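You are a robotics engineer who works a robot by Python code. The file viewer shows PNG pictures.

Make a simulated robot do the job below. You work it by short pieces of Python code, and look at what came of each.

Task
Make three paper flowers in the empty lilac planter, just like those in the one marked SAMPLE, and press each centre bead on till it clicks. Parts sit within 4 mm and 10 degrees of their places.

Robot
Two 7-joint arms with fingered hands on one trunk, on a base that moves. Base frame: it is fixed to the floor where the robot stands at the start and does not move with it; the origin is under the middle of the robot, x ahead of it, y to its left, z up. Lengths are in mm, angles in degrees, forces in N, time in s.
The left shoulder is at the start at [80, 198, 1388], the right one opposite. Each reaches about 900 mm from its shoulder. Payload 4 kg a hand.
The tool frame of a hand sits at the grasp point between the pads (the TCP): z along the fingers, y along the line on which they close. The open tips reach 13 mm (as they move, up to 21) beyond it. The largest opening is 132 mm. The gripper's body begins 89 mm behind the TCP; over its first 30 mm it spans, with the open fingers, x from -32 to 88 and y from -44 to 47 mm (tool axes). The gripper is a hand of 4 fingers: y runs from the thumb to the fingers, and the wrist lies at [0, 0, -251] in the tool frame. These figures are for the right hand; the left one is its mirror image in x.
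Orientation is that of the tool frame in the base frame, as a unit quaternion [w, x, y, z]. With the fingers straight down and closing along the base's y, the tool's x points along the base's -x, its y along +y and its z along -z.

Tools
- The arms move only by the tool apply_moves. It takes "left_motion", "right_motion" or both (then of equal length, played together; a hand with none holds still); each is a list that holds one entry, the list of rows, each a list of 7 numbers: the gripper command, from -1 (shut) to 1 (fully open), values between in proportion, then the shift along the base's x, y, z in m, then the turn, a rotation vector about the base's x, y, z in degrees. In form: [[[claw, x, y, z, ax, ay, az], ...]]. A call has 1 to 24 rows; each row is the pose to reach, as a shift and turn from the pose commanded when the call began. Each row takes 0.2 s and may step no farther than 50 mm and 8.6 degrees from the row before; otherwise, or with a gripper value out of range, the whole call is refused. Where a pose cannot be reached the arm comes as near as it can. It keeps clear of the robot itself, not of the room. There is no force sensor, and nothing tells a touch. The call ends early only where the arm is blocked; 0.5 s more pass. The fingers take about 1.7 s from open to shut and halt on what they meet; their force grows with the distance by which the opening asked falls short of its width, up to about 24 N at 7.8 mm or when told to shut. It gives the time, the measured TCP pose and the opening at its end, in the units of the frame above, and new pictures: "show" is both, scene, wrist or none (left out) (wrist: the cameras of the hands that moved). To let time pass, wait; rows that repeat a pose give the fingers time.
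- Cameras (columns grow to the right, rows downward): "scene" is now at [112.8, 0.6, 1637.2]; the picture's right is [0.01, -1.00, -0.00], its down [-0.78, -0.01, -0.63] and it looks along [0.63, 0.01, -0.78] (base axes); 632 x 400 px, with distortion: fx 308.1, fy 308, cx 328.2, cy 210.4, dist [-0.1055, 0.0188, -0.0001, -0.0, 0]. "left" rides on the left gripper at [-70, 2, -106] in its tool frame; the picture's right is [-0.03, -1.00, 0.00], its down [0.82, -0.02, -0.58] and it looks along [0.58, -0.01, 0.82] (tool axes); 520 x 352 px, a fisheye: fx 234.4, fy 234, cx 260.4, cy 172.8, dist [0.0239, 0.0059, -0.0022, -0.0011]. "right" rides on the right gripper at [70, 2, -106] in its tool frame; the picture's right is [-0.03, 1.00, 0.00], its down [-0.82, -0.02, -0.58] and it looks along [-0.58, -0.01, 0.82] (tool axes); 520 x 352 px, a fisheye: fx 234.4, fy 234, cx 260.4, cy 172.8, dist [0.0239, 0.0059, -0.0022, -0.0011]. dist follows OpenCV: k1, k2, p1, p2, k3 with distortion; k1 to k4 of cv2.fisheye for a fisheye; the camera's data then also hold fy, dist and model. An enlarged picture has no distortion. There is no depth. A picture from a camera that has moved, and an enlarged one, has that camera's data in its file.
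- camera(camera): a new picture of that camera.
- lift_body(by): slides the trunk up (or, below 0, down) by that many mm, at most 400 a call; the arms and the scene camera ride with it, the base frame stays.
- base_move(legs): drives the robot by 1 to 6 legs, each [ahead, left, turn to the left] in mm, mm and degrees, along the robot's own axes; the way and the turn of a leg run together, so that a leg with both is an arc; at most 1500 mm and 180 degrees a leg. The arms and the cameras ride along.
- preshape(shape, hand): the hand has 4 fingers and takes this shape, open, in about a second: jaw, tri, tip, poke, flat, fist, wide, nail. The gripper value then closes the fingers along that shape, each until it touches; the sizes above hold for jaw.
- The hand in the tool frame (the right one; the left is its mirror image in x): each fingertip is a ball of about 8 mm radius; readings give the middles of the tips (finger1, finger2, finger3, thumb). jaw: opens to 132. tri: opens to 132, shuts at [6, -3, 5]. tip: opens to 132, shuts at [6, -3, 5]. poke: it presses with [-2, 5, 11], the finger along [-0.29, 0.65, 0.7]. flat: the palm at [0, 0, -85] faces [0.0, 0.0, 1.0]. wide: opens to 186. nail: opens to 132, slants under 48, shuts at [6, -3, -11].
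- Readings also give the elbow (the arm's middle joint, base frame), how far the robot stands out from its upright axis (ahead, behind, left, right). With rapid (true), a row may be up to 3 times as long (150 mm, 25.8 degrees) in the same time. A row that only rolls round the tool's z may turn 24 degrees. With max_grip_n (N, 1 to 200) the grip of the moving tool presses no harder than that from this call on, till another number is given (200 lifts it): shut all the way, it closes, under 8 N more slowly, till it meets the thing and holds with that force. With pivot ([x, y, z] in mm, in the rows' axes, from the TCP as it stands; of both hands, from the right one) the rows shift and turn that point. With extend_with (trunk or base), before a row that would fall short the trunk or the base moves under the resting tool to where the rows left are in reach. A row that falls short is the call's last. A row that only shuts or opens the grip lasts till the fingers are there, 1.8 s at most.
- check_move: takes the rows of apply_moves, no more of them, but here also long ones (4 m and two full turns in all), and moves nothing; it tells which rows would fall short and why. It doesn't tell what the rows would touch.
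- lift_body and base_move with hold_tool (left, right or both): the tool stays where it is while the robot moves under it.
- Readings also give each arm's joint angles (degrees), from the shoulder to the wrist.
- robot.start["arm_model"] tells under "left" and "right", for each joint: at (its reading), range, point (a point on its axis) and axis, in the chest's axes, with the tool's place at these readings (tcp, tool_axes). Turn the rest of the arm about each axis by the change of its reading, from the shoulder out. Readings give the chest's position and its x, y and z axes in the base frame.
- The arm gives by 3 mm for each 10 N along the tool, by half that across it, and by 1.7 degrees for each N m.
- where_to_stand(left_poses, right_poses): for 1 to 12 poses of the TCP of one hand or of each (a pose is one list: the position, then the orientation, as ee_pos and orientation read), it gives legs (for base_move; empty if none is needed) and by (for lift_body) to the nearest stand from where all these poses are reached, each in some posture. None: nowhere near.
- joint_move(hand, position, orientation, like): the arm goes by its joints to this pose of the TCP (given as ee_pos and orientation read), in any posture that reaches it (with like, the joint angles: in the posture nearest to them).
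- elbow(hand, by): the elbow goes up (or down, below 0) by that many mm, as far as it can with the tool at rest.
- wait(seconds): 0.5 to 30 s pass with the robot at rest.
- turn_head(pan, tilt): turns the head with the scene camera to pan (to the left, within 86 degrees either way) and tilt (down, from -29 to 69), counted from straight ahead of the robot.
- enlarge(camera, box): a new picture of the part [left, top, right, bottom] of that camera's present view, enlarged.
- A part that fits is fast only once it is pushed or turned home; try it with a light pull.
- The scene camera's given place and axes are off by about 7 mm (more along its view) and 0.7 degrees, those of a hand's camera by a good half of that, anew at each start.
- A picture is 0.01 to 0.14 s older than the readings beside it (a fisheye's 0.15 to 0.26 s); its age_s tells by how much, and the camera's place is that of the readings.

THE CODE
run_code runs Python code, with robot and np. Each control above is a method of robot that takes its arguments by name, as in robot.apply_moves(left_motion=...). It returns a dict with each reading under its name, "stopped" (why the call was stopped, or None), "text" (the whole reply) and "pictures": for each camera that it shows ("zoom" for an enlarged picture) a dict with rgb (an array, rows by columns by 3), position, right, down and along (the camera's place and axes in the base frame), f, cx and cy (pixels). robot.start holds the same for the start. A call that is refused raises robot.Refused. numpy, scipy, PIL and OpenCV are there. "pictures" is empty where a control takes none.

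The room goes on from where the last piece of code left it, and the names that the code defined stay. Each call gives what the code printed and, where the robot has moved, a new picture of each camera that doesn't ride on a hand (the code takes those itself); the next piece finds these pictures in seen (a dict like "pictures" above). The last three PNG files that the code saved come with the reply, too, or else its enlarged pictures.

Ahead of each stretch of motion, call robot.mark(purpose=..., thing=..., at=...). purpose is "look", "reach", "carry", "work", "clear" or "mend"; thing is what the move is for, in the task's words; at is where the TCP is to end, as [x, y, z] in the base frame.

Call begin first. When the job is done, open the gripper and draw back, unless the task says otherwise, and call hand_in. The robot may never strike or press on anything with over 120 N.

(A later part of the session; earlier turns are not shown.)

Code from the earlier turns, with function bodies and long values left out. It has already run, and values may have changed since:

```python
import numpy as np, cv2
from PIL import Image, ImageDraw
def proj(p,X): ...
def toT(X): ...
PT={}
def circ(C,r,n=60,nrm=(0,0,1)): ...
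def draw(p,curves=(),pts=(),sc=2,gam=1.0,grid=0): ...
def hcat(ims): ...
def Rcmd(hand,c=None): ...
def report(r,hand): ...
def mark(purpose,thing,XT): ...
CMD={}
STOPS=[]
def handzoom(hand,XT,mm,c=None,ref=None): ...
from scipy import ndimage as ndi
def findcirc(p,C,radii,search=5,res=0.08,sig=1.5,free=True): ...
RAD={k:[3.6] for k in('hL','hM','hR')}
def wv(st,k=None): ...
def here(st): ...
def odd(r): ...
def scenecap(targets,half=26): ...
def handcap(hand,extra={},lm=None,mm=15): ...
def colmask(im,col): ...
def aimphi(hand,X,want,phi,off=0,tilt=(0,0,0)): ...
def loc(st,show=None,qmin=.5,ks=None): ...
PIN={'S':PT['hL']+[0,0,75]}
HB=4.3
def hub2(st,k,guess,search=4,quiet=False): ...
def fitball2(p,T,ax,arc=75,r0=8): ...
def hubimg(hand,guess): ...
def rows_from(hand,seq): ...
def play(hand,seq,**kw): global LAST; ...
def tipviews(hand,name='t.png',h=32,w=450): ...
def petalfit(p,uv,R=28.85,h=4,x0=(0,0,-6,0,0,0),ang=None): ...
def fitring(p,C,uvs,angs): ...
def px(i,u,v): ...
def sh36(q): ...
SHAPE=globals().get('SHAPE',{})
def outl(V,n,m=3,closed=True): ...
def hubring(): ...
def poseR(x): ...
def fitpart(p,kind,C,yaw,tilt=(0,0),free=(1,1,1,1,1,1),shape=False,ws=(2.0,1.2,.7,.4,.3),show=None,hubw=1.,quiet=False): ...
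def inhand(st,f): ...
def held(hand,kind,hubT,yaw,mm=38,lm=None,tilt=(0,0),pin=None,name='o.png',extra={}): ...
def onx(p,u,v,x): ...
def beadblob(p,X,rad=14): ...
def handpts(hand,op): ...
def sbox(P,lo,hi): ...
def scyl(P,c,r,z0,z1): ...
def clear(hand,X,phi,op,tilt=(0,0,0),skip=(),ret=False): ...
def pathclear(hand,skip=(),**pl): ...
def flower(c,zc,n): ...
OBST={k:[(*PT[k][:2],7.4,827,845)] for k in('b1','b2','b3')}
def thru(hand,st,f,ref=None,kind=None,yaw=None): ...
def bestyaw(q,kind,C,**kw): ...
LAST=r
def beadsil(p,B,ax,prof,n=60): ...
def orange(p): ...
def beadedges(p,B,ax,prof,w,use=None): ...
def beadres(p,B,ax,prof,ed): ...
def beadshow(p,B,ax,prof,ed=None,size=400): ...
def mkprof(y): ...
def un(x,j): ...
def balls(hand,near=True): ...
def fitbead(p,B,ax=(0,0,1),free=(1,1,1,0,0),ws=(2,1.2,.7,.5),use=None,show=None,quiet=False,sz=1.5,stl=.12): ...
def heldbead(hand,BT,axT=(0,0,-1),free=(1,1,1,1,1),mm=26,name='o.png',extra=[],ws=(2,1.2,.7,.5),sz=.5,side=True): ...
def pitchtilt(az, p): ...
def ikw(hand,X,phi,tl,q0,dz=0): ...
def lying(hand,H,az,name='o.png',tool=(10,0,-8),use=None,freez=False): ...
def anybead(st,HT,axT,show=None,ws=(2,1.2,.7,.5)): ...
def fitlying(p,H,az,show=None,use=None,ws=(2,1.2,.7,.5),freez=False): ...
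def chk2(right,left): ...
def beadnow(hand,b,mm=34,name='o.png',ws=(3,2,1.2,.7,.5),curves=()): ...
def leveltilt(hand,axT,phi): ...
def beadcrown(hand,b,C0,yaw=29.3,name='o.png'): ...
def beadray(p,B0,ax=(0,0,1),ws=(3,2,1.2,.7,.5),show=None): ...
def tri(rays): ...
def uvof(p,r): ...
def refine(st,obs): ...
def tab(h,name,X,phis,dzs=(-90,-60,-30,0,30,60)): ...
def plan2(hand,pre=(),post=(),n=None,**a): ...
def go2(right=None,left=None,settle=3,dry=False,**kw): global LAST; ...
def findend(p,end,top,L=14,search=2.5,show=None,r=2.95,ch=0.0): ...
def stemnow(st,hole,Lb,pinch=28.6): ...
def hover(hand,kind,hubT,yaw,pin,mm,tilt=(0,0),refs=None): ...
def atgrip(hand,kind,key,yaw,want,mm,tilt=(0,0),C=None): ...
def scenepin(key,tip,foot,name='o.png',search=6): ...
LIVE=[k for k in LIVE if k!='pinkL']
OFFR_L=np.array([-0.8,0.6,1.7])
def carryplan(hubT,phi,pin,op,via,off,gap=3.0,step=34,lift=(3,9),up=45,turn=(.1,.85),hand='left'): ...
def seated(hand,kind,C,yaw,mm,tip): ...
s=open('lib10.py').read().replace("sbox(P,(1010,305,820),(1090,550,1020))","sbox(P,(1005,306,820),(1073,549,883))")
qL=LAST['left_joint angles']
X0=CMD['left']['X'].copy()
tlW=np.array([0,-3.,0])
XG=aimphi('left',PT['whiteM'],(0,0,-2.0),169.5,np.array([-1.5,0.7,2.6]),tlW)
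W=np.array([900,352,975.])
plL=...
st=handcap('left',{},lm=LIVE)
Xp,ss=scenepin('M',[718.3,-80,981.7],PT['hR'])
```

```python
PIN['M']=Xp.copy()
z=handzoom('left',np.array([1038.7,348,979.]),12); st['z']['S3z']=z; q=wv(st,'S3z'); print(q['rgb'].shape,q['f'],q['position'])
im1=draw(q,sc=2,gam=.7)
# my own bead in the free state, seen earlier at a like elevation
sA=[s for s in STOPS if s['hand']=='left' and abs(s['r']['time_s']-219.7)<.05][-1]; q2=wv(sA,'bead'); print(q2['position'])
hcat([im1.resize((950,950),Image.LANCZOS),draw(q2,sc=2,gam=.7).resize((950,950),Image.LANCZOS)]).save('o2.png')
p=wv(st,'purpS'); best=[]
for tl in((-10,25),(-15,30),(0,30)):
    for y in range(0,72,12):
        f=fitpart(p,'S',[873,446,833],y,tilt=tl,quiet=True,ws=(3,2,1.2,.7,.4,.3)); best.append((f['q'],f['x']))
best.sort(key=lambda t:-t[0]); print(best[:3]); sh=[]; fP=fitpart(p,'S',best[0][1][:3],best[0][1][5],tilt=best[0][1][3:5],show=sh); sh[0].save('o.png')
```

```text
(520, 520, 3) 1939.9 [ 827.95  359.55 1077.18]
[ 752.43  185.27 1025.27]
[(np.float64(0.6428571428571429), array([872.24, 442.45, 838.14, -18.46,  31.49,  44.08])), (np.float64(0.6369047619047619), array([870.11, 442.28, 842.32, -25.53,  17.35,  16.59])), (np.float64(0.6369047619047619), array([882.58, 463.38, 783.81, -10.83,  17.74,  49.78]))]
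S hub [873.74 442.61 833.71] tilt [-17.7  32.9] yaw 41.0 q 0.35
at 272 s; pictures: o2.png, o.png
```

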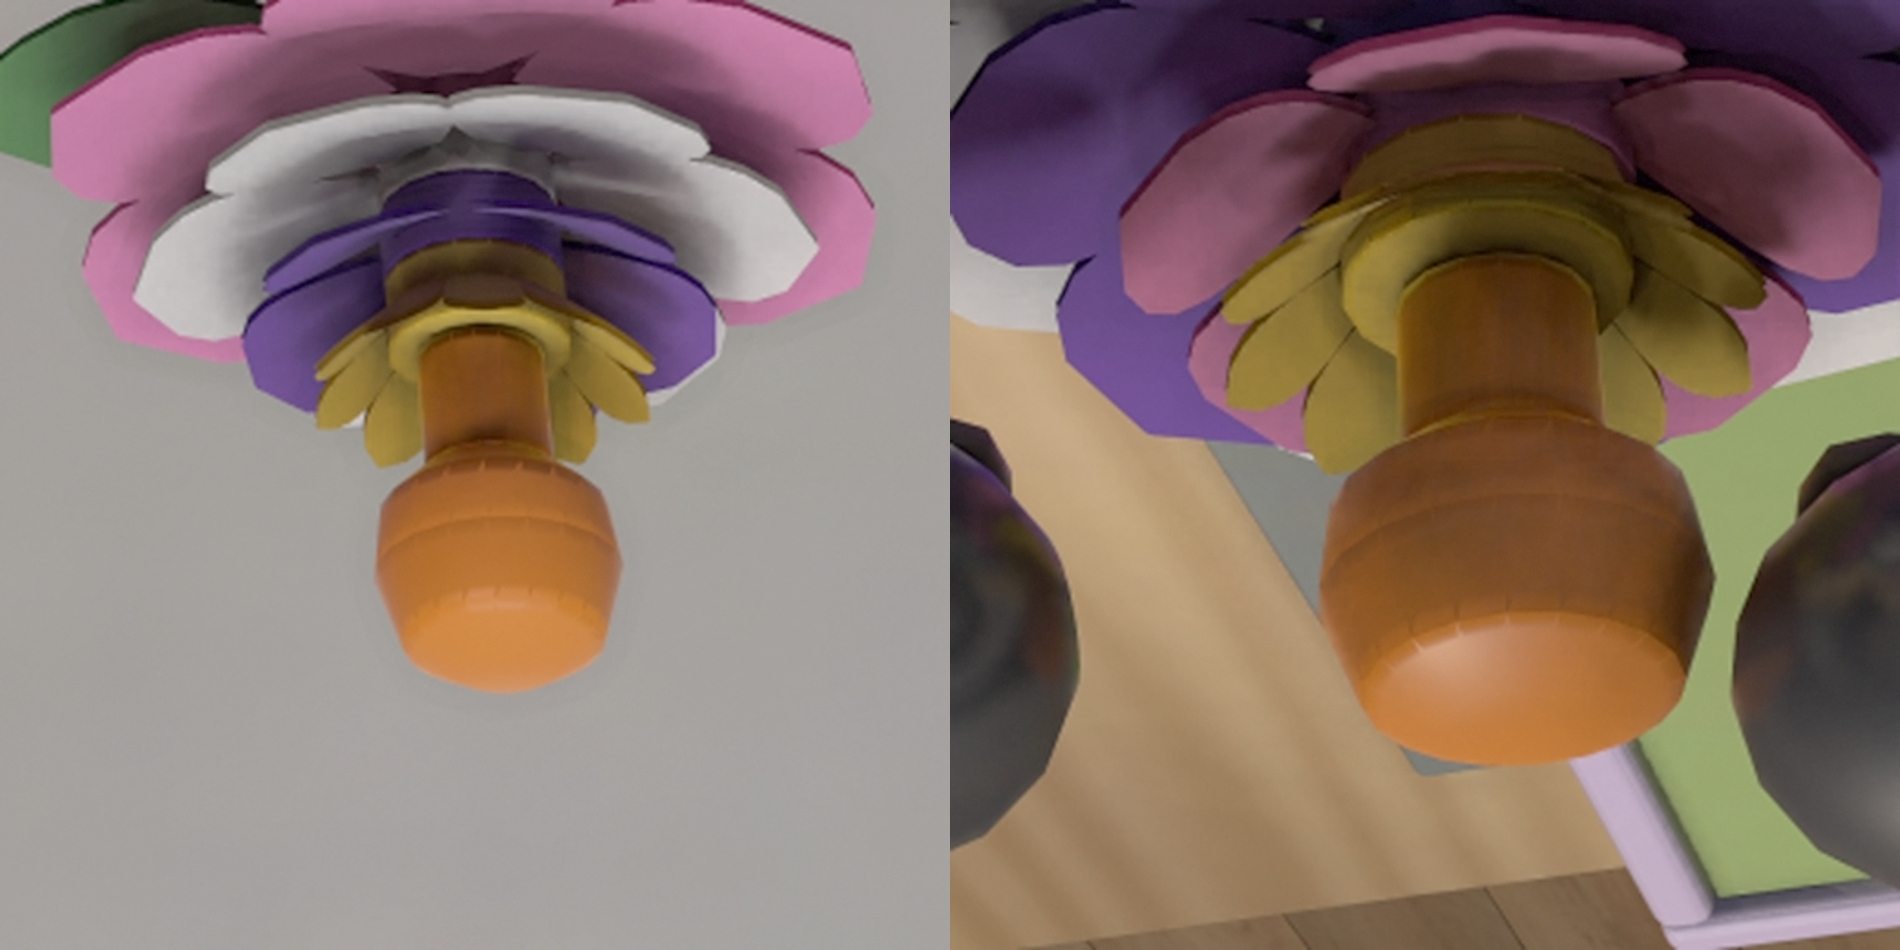

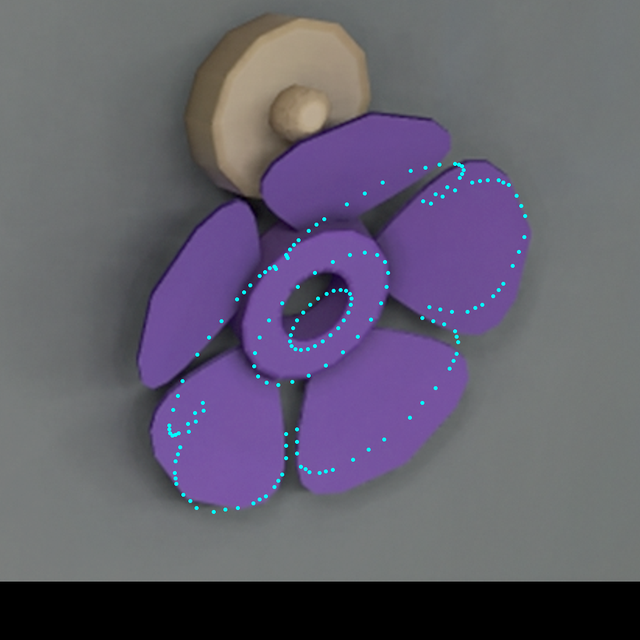

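```python
ssP=scenecap({'purpS':np.array([870,444,834.]),**{k:PT[k] for k in ['leafA','purpL','pinkM','hM','crownA']}},22); ssP=loc(ssP,ks=['leafA','purpL','pinkM','hM','crownA'])
pS=wv(ssP,'purpS'); pH=wv(st,'purpS')
def edgescore(p,kind,x,cache={}):
    key=id(p['rgb'])
    if key not in cache:
        f=np.sqrt(p['rgb'].astype(np.float32)+5); cache[key]=(np.stack([ndi.gaussian_filter(f[...,k],2.0,order=(0,1)) for k in range(3)],-1),np.stack([ndi.gaussian_filter(f[...,k],2.0,order=(1,0)) for k in range(3)],-1),p['rgb'])
    gx,gy,_=cache[key]; n,V=SHAPE[kind]; P,T=outl(V,n); H,HT=hubring(); P=np.vstack([P,H]); T=np.vstack([T,HT]); R=poseR(x); P=P@R.T+x[:3]; T=T@R.T
    uv=proj(p,P); t=proj(p,P+.1*T)-uv; t/=np.linalg.norm(t,axis=1)[:,None]; i=np.clip(uv[:,1].round().astype(int),0,gx.shape[0]-1); j=np.clip(uv[:,0].round().astype(int),0,gx.shape[1]-1)
    return np.sqrt(np.linalg.norm(gx[i,j]*t[:,1:]-gy[i,j]*t[:,:1],axis=1)).mean()
from scipy.optimize import differential_evolution
so=differential_evolution(lambda x:-edgescore(pH,'S',x)-edgescore(pS,'S',x),[(868,878),(439,449),(830,838),(-35,15),(-5,45),(0,72)],seed=1,popsize=25,maxiter=120,tol=1e-4,polish=False); print(so.x.round(1),so.fun)
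sh=[]; x=so.x
f1=fitpart(pH,'S',x[:3],x[5],tilt=x[3:5],free=(1,1,0,1,1,1),show=sh,ws=(.7,.4,.3)); f2=fitpart(pS,'S',x[:3],x[5],tilt=x[3:5],free=(1,1,0,1,1,1),show=sh,ws=(1,.7,.5))
print(f1['R'][:,2],OBST['purpS'],[ (k,v[0][:2]) for k,v in OBST.items() if k.startswith('peg')]); hcat(sh).save('o2.png')
```

```text
loc scene ['leafA', 'purpL', 'pinkM', 'hM', 'crownA'] dropped [] d [ 0.36  0.25 -0.08 -0.   -0.01  0.01] maxres 0.05
[873.  442.6 831.9  -0.9  17.2  34.8] -1.0370959263176553
S hub [873.03 442.68 831.94] tilt [-0.7 17. ] yaw 35.0 q 0.98
S hub [872.83 442.42 831.94] tilt [-1.4 16.3] yaw 33.4 q 0.49
[0.29 0.01 0.96] [(870, 444, 17, 827, 845)] [('peg0', (700.4, 205.9)), ('peg1', (778.3, 205.2)), ('peg2', (856.1, 204.5)), ('peg3', (701, 361)), ('peg4', (779, 360)), ('peg5', (780, 439)), ('peg6', (856, 438)), ('peg7', (934, 282)), ('peg8', (935, 438)), ('peg9', (779, 283.1)), ('peg10', (702.7, 439.5))]
at 272 s; pictures: o2.png
```

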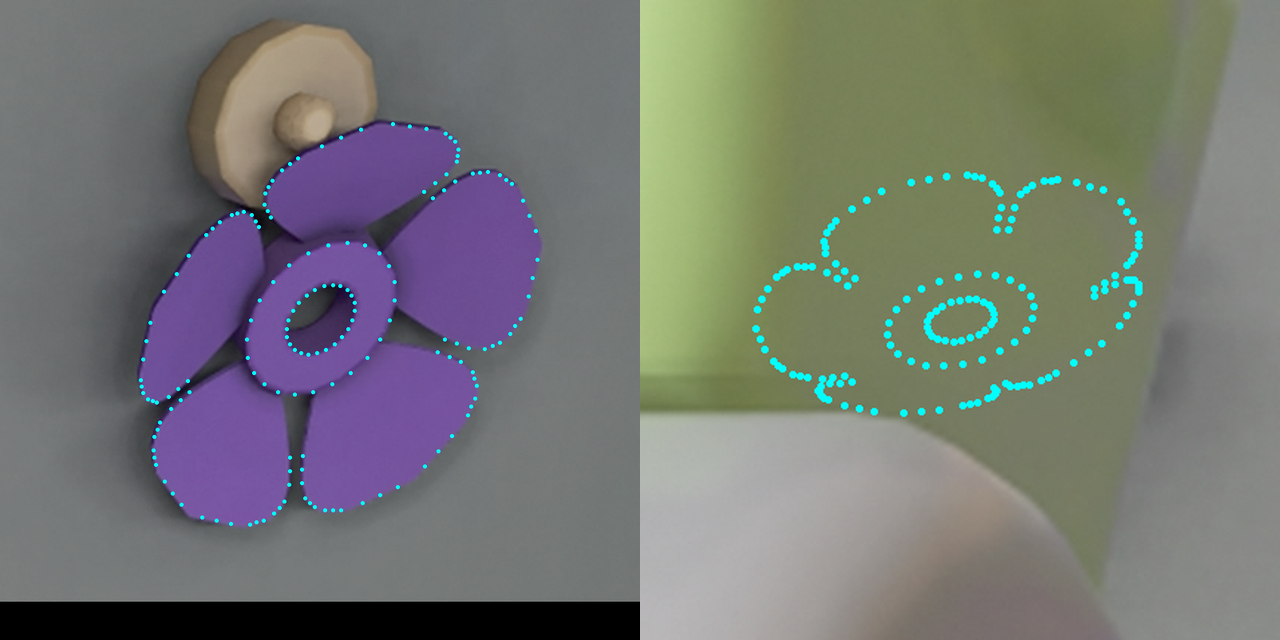

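```python
def lift(by):
    global LAST
    r0=LAST; r=robot.lift_body(by=by); LAST=r
    dc=np.array(r['chest position'])-r0['chest position']; print('chest moved',dc)
    for h in CMD:
        d=toT(r[h+'_ee_pos'])-toT(r0[h+'_ee_pos']); print(h,'tool moved',d.round(1)); CMD[h]=dict(CMD[h],X=CMD[h]['X']+[0,0,by]); report(r,h)
    if odd(r): print(odd(r))
    return r
mark('reach','white medium petal',XG); r=lift(-62)
```

```text
chest moved [  0.2  -0.3 -61.4]
right tool moved [  2.1  -0.7 -60.8]
right t 273.4 cmd [ 690. -410.  883.] phi 135 read-cmd [ 1.52 -3.02  0.3 ] fk-cmd [ 0.12 -2.11  1.25] rot [ 0.06  0.22 -0.29] gap 23.0 chest z 1305.4 stopped None
   q [44.4, 14.2, 44.6, 47.4, 129.8, 134.7, 41.8] tips [[18.0, 20.4, -11.6], [-18.3, 19.8, -11.5], [-18.3, -20.0, -11.7], [18.8, -20.0, -11.6]]
left tool moved [  1.   -0.3 -61.5]
left t 273.4 cmd [900. 352. 913.] phi 169.5 read-cmd [-0.07  1.59  2.  ] fk-cmd [-2.09  1.87  2.43] rot [ 0.04  0.02 -0.16] gap 31.8 chest z 1305.4 stopped None
   q [1.3, 40.5, 15.6, 50.7, 132.9, 130.6, 29.6] tips [[-17.8, 24.6, -11.1], [17.9, 24.1, -10.7], [18.0, -24.4, -10.9], [-18.3, -23.8, -10.6]]
at 273 s; pictures: scene
```

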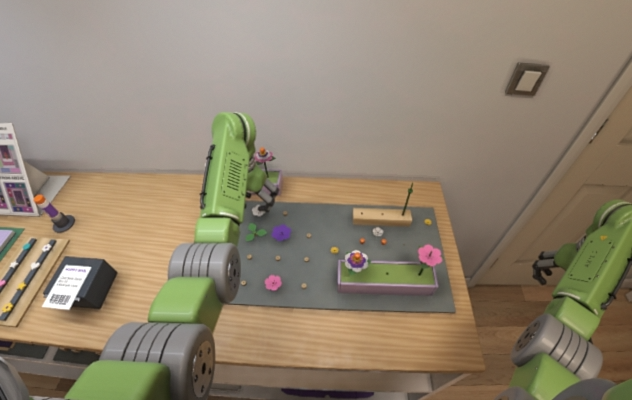

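```python
XG=aimphi('left',PT['whiteM'],(0,0,-1.3),169.5,np.array([-1.7,0.4,2.4]),tlW)
plL=dict(wps=[XG+[-2,0,45],XG+[0,0,5]],post=[(XG+[0,0,1.2],32),(XG,32)],step=20,rad=25)
pathclear('left',skip=['whiteM'],wps=plL['wps']+[XG],step=20,rad=25); go2(left=plL,dry=True)
go2(left=plL,settle=2)
sL,fL=atgrip('left','M','whiteM',19.5,(0,0,-1.3),36)
```

```text
7 rows; [(14.8, 'sam', 'body', [937.0, 360.0, 836.0]), (15.0, 'leafA', 'finger', [937.0, 360.0, 836.0]), (25.5, 'peg8', 'finger', [937.0, 360.0, 836.0]), (26.4, 'peg7', 'finger', [937.0, 360.0, 836.0])]
8 rows every row is in reach
left 
left t 276.3 cmd [937.01 359.63 836.1 ] phi 169.5 read-cmd [-1.72  1.28  1.2 ] fk-cmd [-2.62  0.95  1.12] rot [-0.08  0.13 -0.16] gap 31.8 chest z 1300.6 stopped None
   q [1.8, 62.5, -6.4, 27.5, 151.0, 96.6, 47.1] tips [[-17.8, 24.6, -11.1], [17.9, 24.1, -10.7], [18.0, -24.4, -10.9], [-18.3, -23.8, -10.6]]
loc left ['purpL'] dropped [] d [-0.19 -1.56  0.69 -0.01  0.01  0.01] maxres 0.01 true-cmd [-1.91 -0.28  1.9 ]
M hub [934.53 359.85 839.85] tilt [ 0.1 -0.2] yaw 19.6 q 0.99
  in tool [-0.56 -0.39 -1.89] tilt 2.7 [ 0.05 -0.01 -1.  ]
at 276 s; pictures: scene, o2.png
```

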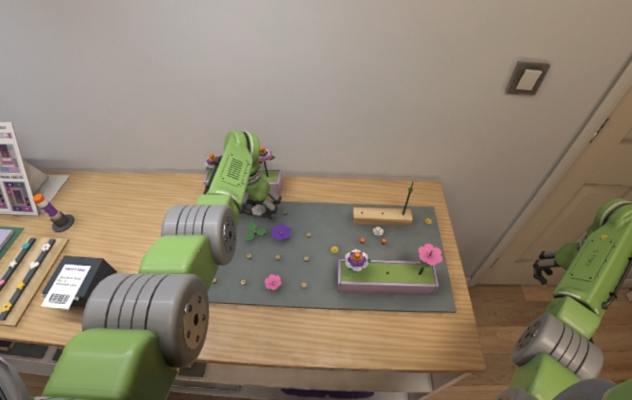

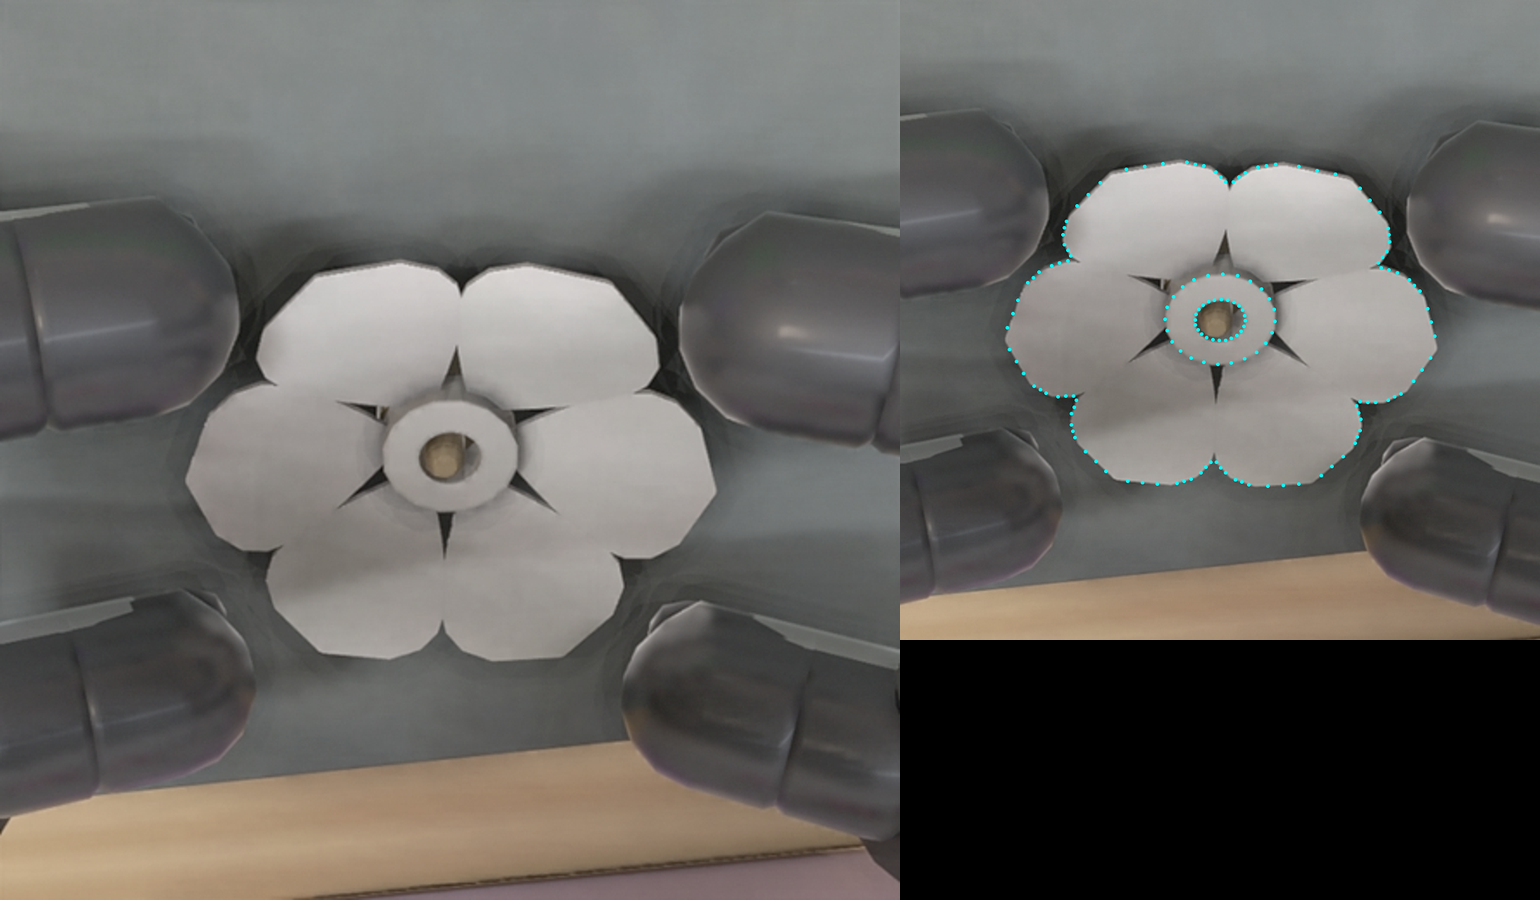

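```python
X1=CMD['left']['X']+[0,0,.7]
play('left',[(X1,169.5,27),(X1,169.5,14),(X1+[0,0,2],169.5,14),(X1+[0,0,4],169.5,14),(X1+[0,0,4],169.5,14)],max_grip_n=3)
sL,fL=atgrip('left','M','whiteM',19.5,(0,0,-1.3),36,C=PT['whiteM']+[-.5,0,3])
```

```text
left t 278.3 cmd [937.01 359.63 840.8 ] phi 169.5 read-cmd [-1.48  0.83  2.1 ] fk-cmd [-2.6   1.33  1.46] rot [ 0.03  0.13 -0.16] gap 19.8 chest z 1300.6 stopped None
   q [1.8, 61.2, -5.1, 29.1, 150.0, 98.7, 46.1] tips [[-17.9, 16.4, -11.9], [17.9, 17.5, -10.8], [18.3, -18.1, -9.9], [-17.6, -18.1, -11.1]]
loc left ['purpL'] dropped [] d [-0.48 -0.55  0.3  -0.01  0.01  0.  ] maxres 0.01 true-cmd [-1.96  0.28  2.4 ]
M hub [935.55 360.52 844.16] tilt [-0.4 -1.2] yaw 18.7 q 0.79
  in tool [ 0.43 -0.7  -0.93] tilt 1.8 [ 0.03 -0.01 -1.  ]
at 278 s; pictures: scene, o2.png
```

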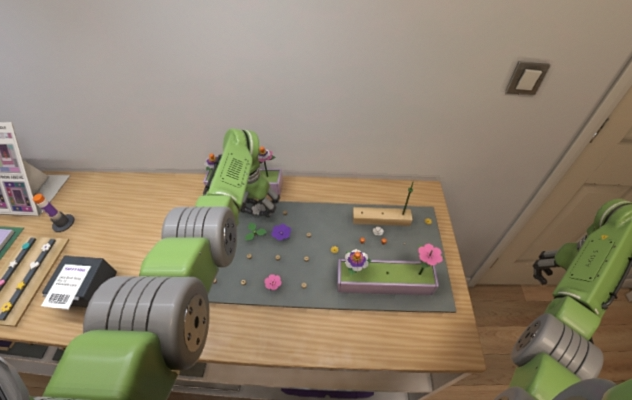

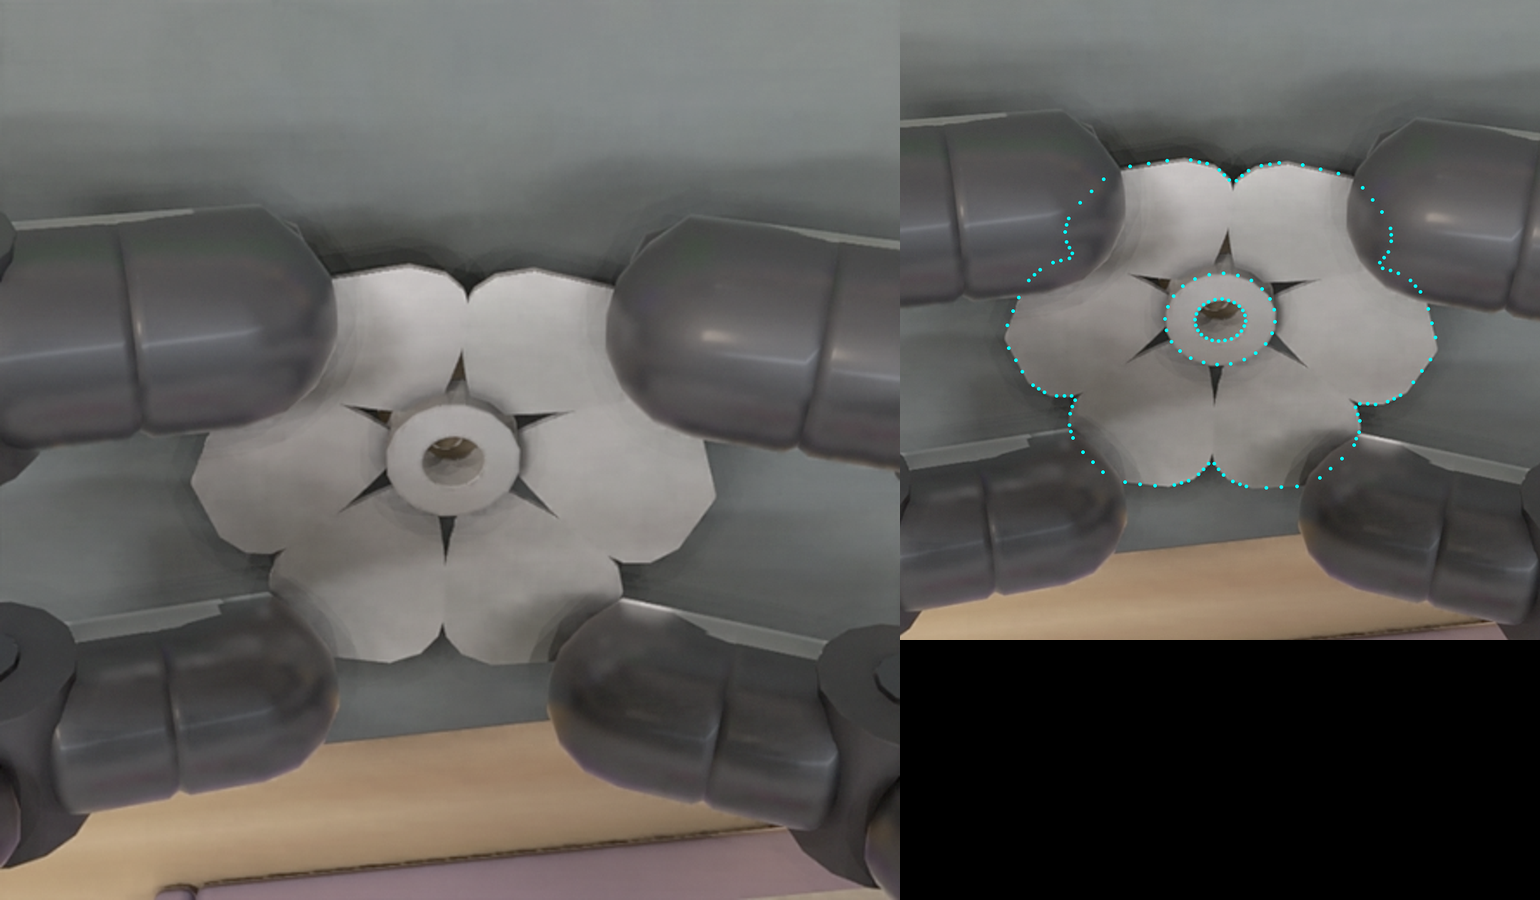

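```python
OBST.pop('whiteM',None); OBST['peg11']=[(935.2,360,6.5,827,835.5),(935.2,360,2,827,840.6)]; LIVE=[k for k in LIVE if k!='whiteM']
def carryplan(hubT,phi,pin,op,via,off,gap=3.5,step=34,lift=(3,9),up=45,turn=(.1,.85),hand='left',tilt=(0,0,0),hb=HB):
    X0=CMD[hand]['X'].copy(); Xv=aimphi(hand,np.array(pin)+[0,0,gap+hb],hubT,phi,off,tilt)
    pl=dict(pre=[(X0+[0,0,d],op) for d in lift],wps=[X0+[0,0,up]]+[np.array(v,float) for v in via]+[Xv+[0,0,20],Xv+[0,0,5]],post=[(Xv+[0,0,1.5],op),(Xv,op)],phi=phi,step=step,rad=40,turn=turn,tilt=tilt)
    pathclear(hand,**{k:v for k,v in pl.items() if k not in('pre','post')}); go2(**{hand:pl},dry=True); return pl,Xv
plL,Xv=carryplan(fL['hubT'],180.3,PIN['M'],14,[(860,250,970),(760,40,1004)],OFFR_L,step=42,tilt=(0,-1.8,0))
mark('carry','white medium petal',Xv); go2(left=plL,settle=3)
sL,fL=hover('left','M',fL['hubT'],29.5,PIN['M'],42)
```

```text
16 rows; [(17.6, 'leafA', 'finger', [937.0, 360.0, 846.0]), (19.0, 'peg11', 'finger', [937.0, 360.0, 846.0]), (20.2, 'flM', 'finger', [721.0, -84.0, 992.0]), (21.8, 'sam', 'body', [937.0, 360.0, 846.0])]
20 rows every row is in reach
left 
left t 283.5 cmd [721.26 -84.31 986.85] phi 180.3 read-cmd [ 0.75 -0.45  0.95] fk-cmd [-1.01 -0.95  2.25] rot [0.02 0.07 0.13] gap 19.8 chest z 1302.2 stopped None
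   q [-47.1, 45.2, 17.2, 54.0, 113.4, 154.0, 70.6] tips [[-18.3, 16.0, -11.8], [17.4, 16.1, -11.2], [18.0, -17.9, -10.9], [-17.6, -18.1, -11.1]]
loc left ['hM'] dropped [] d [-2.42 -0.91 -0.52 -0.03  0.02  0.02] maxres 0.01 true-cmd [-1.67 -1.36  0.43]
M hub [720.29 -84.75 987.9 ] tilt [-1.4  0.1] yaw 28.9 q 0.79
  in tool [ 0.72 -0.92 -0.59] tilt 2.3 [ 0.03 -0.02 -1.  ]
  pin - hub bottom [ 0.58  1.84 -1.9 ]
at 284 s; pictures: scene, o2.png
```

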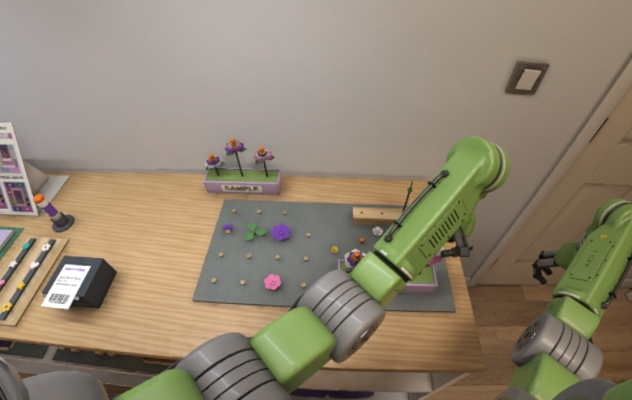

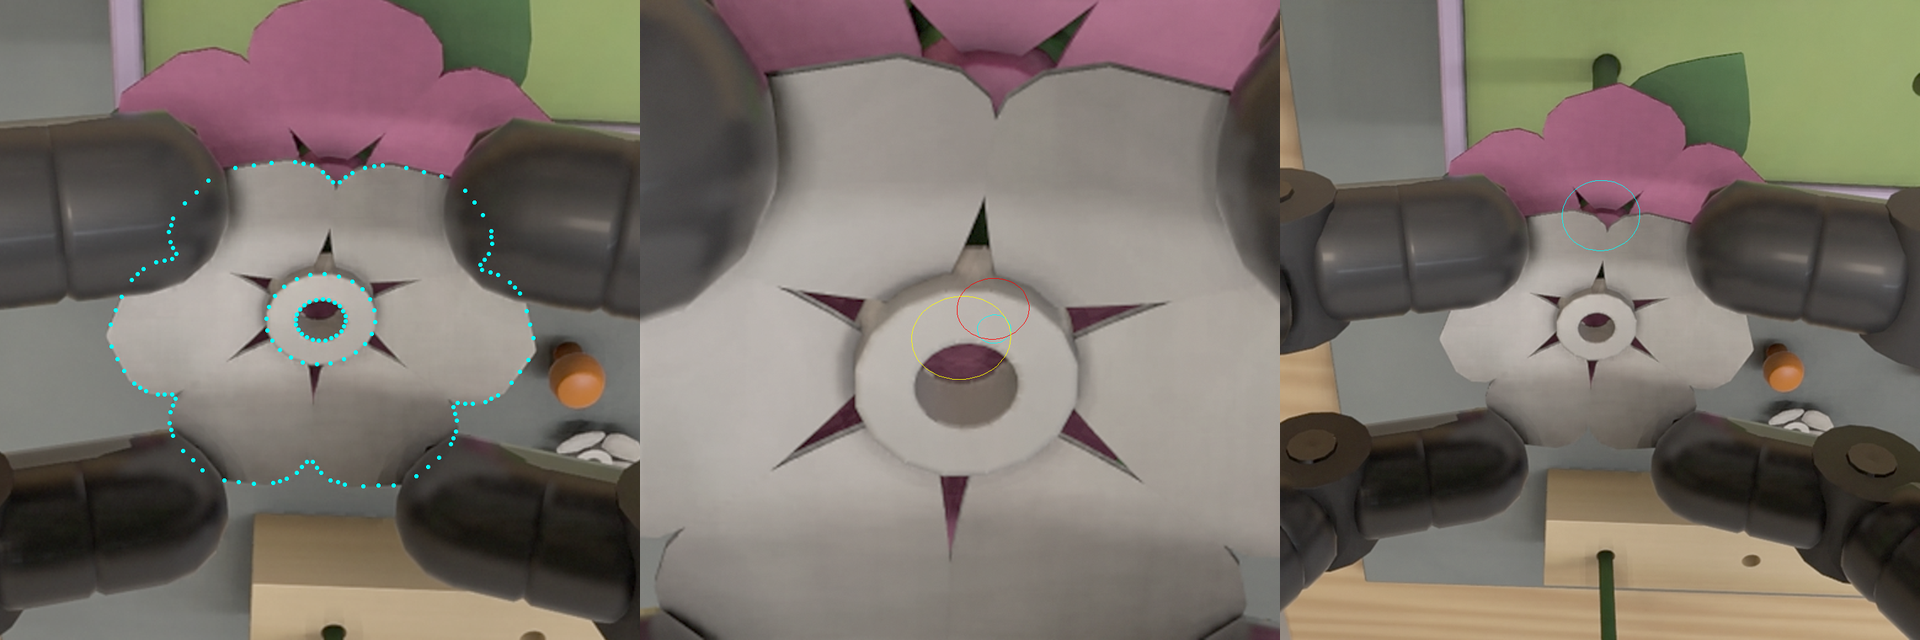

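```python
fref=fitpart(wv(ss,'p'),'L',np.r_[PIN['M'][:2]-[.4,-.5],961],58.2,tilt=(1.3,1.1),free=(1,1,0,0,0,1),hubw=.3)
rel=PIN['M']-fref['C']; print('pin rel. to petal below',rel)
sh=[]; fb=fitpart(wv(sL,'big'),'L',fref['C'],fref['yaw'],tilt=fref['x'][3:5],free=(1,1,0,0,0,0),hubw=0,show=sh); print('pin-hub bottom via petal',(fb['C']+rel-fL['bot']).round(2))
def morelm(st,ks,show=None):
    obs=[]; hand=st['hand']
    for k in ks:
        X=PT[k]+([0,0,9] if k in('b1','b2') else 0)
        z=st['z'].get(k) or handzoom(hand,X,15)
        if z is None: continue
        st['z'][k]=z; q=wv(st,k)
        try:
            if k in('b1','b2'):
                r=beadray(q,PT[k],show=show); 
                if r[2]>30: obs.append((z,uvof(q,r),PT[k]+[0,0,12],.25,k))
            else:
                f=findcirc(q,PT[k],RAD.get(k,[3.45]),search=4)
                if f and f['q']>.6 and np.abs(f['r']-RAD.get(k,[3.45])).max()<.3: obs.append((z,f['uv'],PT[k],.12 if k in RAD else .3,k))
        except Exception as e: pass
    print([o[4] for o in obs]); refine(st,[o[:4] for o in obs]); P,R=here(st); print('true-cmd',(P-st['c']['X']).round(2))
PT['rS']=np.array([922.8,-6.9,858.]); PT['rM']=np.array([923.6,53.18,858.])
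morelm(sL,['hM','b1','b2','whiteS','crownA','crownB'],sh); P,R=here(sL); bot=P+R@fL['hubT']-[0,0,HB]; print('pin-hub bottom via landmarks',(PIN['M']-bot).round(2))
fb=fitpart(wv(sL,'big'),'L',fref['C'],fref['yaw'],tilt=fref['x'][3:5],free=(1,1,0,0,0,0),hubw=0); print('via petal again',(fb['C']+rel-bot).round(2))
hcat(sh).save('o2.png')
```

```text
L hub [721.14 -83.37 961.  ] tilt [1.3 1.1] yaw 58.1 q 0.94
pin rel. to petal below [-0.29  0.36 20.7 ]
L hub [721.46 -83.19 961.  ] tilt [1.3 1.1] yaw 58.1 q 0.85
pin-hub bottom via petal [ 0.89  2.02 -1.9 ]
['hM', 'b2']
d [-2.74 -1.16  0.2  -0.06  0.04 -0.08] res [0.1 0.4]
true-cmd [-1.99 -1.61  1.15]
pin-hub bottom via landmarks [ 0.89  1.99 -2.61]
L hub [721.41 -83.34 961.  ] tilt [1.3 1.1] yaw 58.1 q 0.87
via petal again [ 1.16  2.02 -2.61]
at 284 s; pictures: o2.png
```

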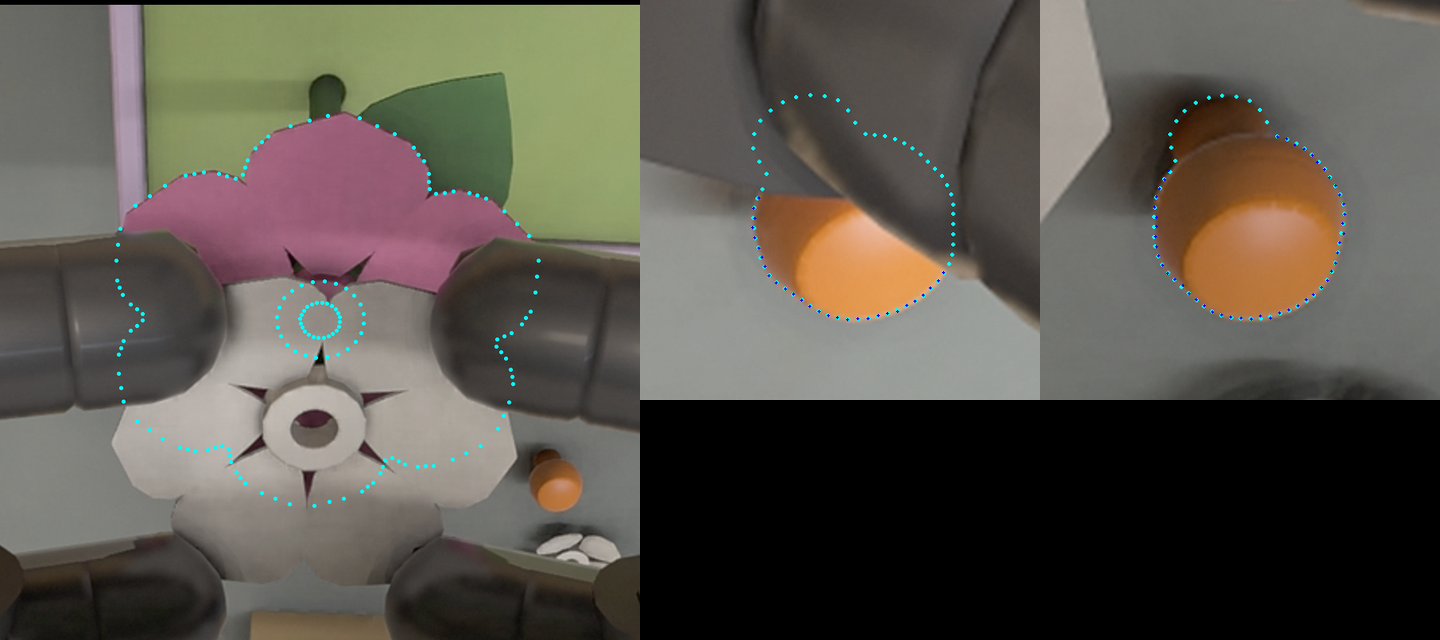

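```python
def hover2(hand,kind,f,yaw,pin,mm,ref=None,lms=('hM','b1','b2','whiteS','crownA','crownB')):
    hubT=f['hubT']; st=handcap(hand,{'big':(*hubT,mm),'hub':(*(np.array(hubT)+[0,0,6]),13)},lm=LIVE); sh=[]
    try: morelm(st,[k for k in lms if k in LIVE or k in OBST])
    except Exception as e: print('morelm',e)
    P,R=here(st); ax=R@f['axT'] if 'axT' in f else np.array([0,0,1.]); 
    g=fitpart(wv(st,'big'),kind,P+R@hubT,yaw,tilt=np.degrees([-ax[1],ax[0]]),show=sh); g['hubT']=inhand(st,g); g['axT']=R.T@g['R'][:,2]; g['bot']=g['C']-g['R'][:,2]*HB
    print('  pin - hub bottom (landmarks)',(pin-g['bot']).round(2)); pn=pin
    if ref is not None:
        fb=fitpart(wv(st,'big'),ref['kind'],ref['C'],ref['yaw'],tilt=ref['x'][3:5],free=(1,1,0,0,0,0),hubw=0,show=sh); pn=pin+fb['C']-ref['C']; print('  pin - hub bottom (part below)',(pn-g['bot']).round(2))
    cv=[circ(pn,0.9),circ(pn-[0,0,2],1.95),circ(g['bot'],2.62,nrm=g['R'][:,2])]
    hcat(sh+[draw(wv(st,'hub'),cv,sc=2,gam=.6).resize((640,640),Image.LANCZOS)]).save('o2.png'); return st,g
fref['kind']='L'
X1=CMD['left']['X']+[0.4,1.0,-1.5]; play('left',[(X1,180.6,14),(X1,180.6,14)])
sL,fL=hover2('left','M',fL,29.5,PIN['M'],42,fref)
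```

```text
left t 284.0 cmd [721.66 -83.31 985.35] phi 180.6 read-cmd [0.18 1.63 1.25] fk-cmd [-1.53 -0.92  2.55] rot [ 0.03  0.07 -0.17] gap 19.8 chest z 1302.2 stopped None
   q [-47.0, 44.9, 17.3, 54.2, 113.5, 154.0, 70.4] tips [[-18.3, 16.0, -11.8], [17.4, 16.1, -11.2], [18.0, -17.9, -10.9], [-17.6, -18.1, -11.1]]
loc left ['hM'] dropped [] d [-0.38 -2.85 -0.47 -0.04  0.01  0.01] maxres 0.01 true-cmd [-0.2  -1.23  0.78]
['hM', 'b2']
d [-1.03 -3.28  0.87 -0.11 -0.01 -0.16] res [0.2 0.6]
true-cmd [-0.85 -1.65  2.12]
M hub [721.46 -84.05 988.13] tilt [-1.4  0.3] yaw 28.7 q 0.81
  in tool [ 0.68 -0.91 -0.64] tilt 2.4 [ 0.04 -0.02 -1.  ]
  pin - hub bottom (landmarks) [-0.59  1.14 -2.13]
L hub [721.35 -83.06 961.  ] tilt [1.3 1.1] yaw 58.1 q 0.87
  pin - hub bottom (part below) [-0.37  1.45 -2.13]
at 284 s; pictures: scene, o2.png
```

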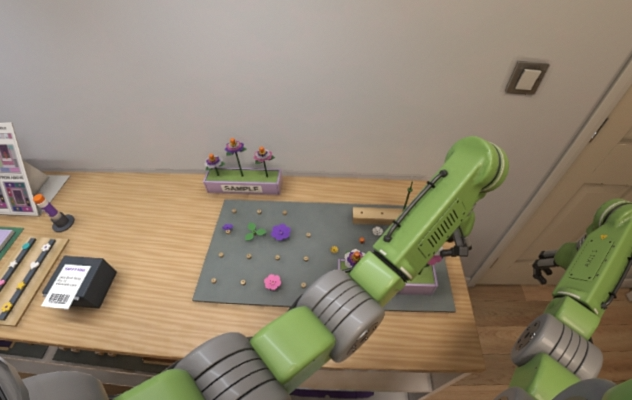

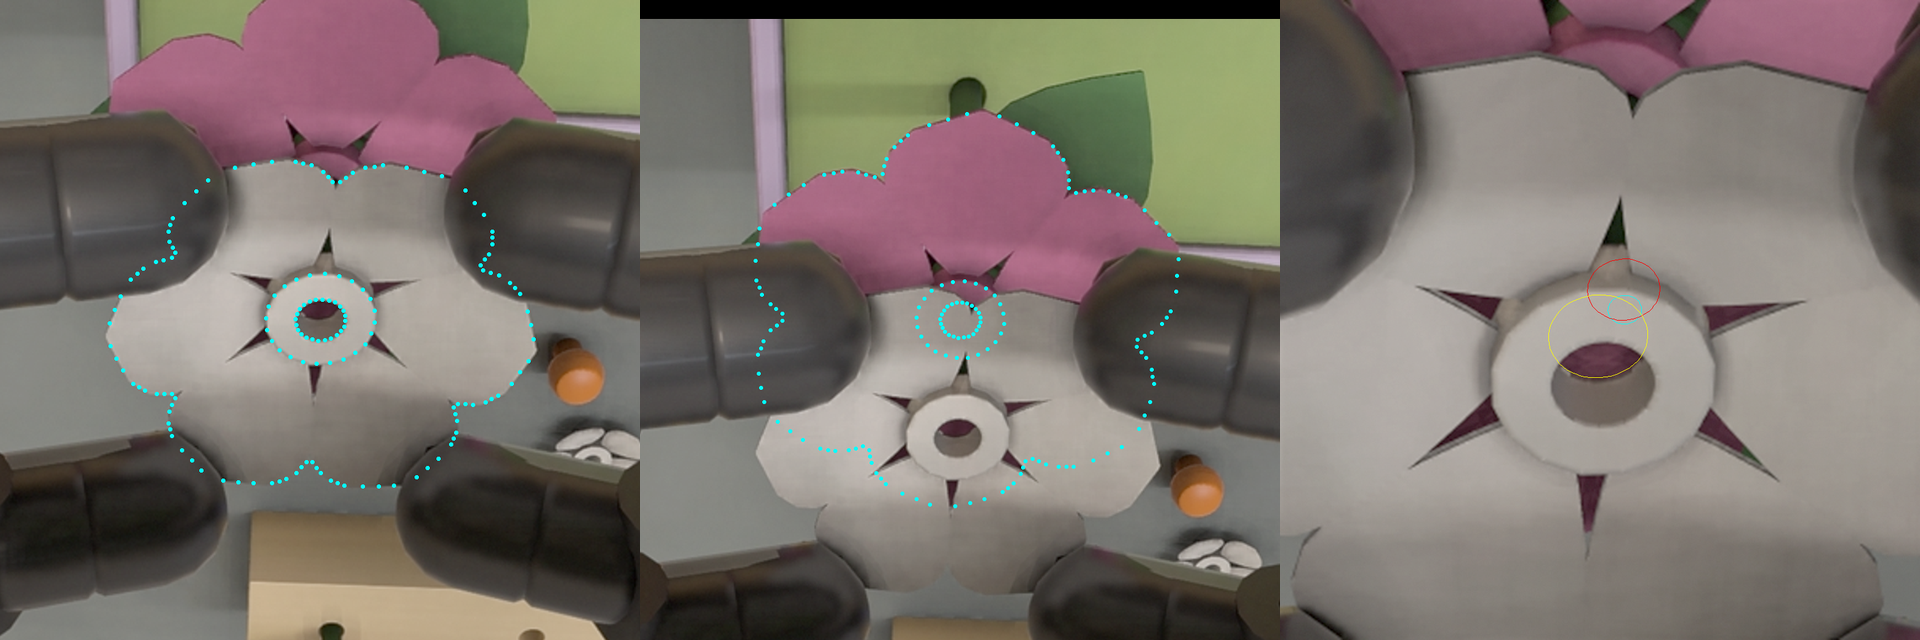

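```python
X0=CMD['left']['X'].copy()
play('left',[(X0+d,180.9,14) for d in([-.5,1.2,-.3],[-.5,1.2,-2.2],[-.5,1.2,-4.4],[-.5,1.2,-4.4])])
sL,fL=hover2('left','M',fL,29.5,PIN['M'],42,fref)
```

```text
left t 285.2 cmd [721.16 -82.11 980.95] phi 180.9 read-cmd [-0.61  2.34  2.35] fk-cmd [-1.74  0.1   4.56] rot [ 0.03  0.07 -0.  ] gap 19.6 chest z 1302.3 stopped None
   q [-46.9, 44.3, 17.4, 54.7, 113.4, 154.1, 70.8] tips [[-18.3, 16.0, -11.8], [17.4, 16.1, -11.2], [18.0, -17.9, -10.9], [-17.6, -18.1, -11.1]]
loc left ['hM'] dropped [] d [-0.55 -1.87 -0.45 -0.03  0.01  0.01] maxres 0.01 true-cmd [-1.16  0.47  1.89]
['hM', 'b1', 'b2']
d [-0.97 -2.16  0.43 -0.07 -0.01 -0.08] res [0.1 0.1 0.3]
true-cmd [-1.58  0.18  2.78]
M hub [720.28 -80.88 984.49] tilt [-1.9  0. ] yaw 29.1 q 0.76
  in tool [ 0.73 -1.04 -0.73] tilt 2.5 [ 0.03 -0.03 -1.  ]
  pin - hub bottom (landmarks) [ 0.58 -1.99  1.51]
L hub [720.91 -83.52 961.  ] tilt [1.3 1.1] yaw 58.1 q 0.8
  pin - hub bottom (part below) [ 0.35 -2.14  1.51]
at 285 s; pictures: scene, o2.png
```

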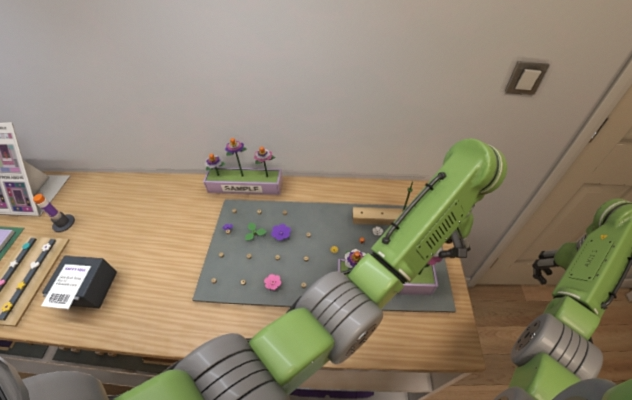

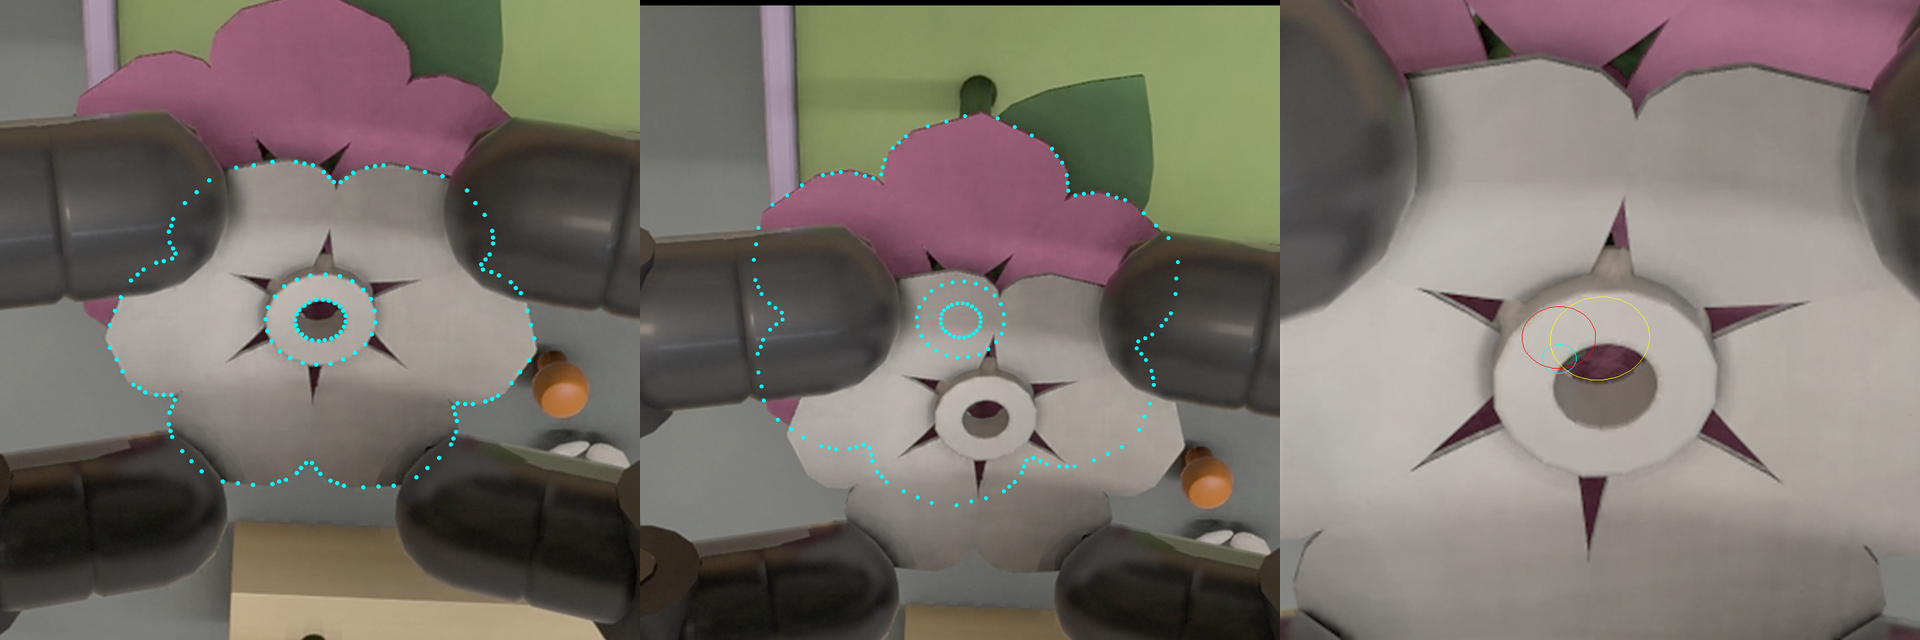

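```python
X0=CMD['left']['X'].copy(); Xc=np.array([721.4,-84.2,X0[2]])
mark('mend','white medium petal',Xc)
play('left',[(x,180.9,14) for x in(X0+[0,0,3],Xc+[0,0,4],Xc+[0,0,2.5],Xc+[0,0,1],Xc+[0,0,-.3],Xc+[0,0,-.3])])
sL,fL=hover2('left','M',fL,29.5,PIN['M'],42,fref)
```

```text
left t 286.8 cmd [721.4  -84.2  980.65] phi 180.9 read-cmd [-0.78  2.05  2.45] fk-cmd [-1.57  0.44  2.93] rot [ 0.01  0.18 -0.  ] gap 19.6 chest z 1302.2 stopped None
   q [-47.0, 44.8, 16.5, 54.8, 114.1, 153.3, 71.6] tips [[-18.3, 16.0, -11.8], [17.4, 16.1, -11.2], [18.0, -17.9, -10.9], [-17.6, -18.1, -11.1]]
loc left ['hM'] dropped [] d [-0.99 -1.12 -0.45 -0.03  0.02  0.01] maxres 0.01 true-cmd [-1.77  0.93  2.  ]
['hM', 'b1', 'b2']
d [-0.92 -0.93 -0.71 -0.07  0.07 -0.08] res [0.1 0.1 0.3]
true-cmd [-1.7   1.12  1.74]
M hub [720.41 -82.06 983.06] tilt [-1.6  0.3] yaw 29.2 q 0.78
  in tool [ 0.74 -1.   -0.65] tilt 2.4 [ 0.03 -0.03 -1.  ]
  pin - hub bottom (landmarks) [ 0.47 -0.83  2.94]
L hub [720.51 -83.17 961.  ] tilt [1.3 1.1] yaw 58.1 q 0.74
  pin - hub bottom (part below) [-0.16 -0.63  2.94]
at 287 s; pictures: scene, o2.png
```

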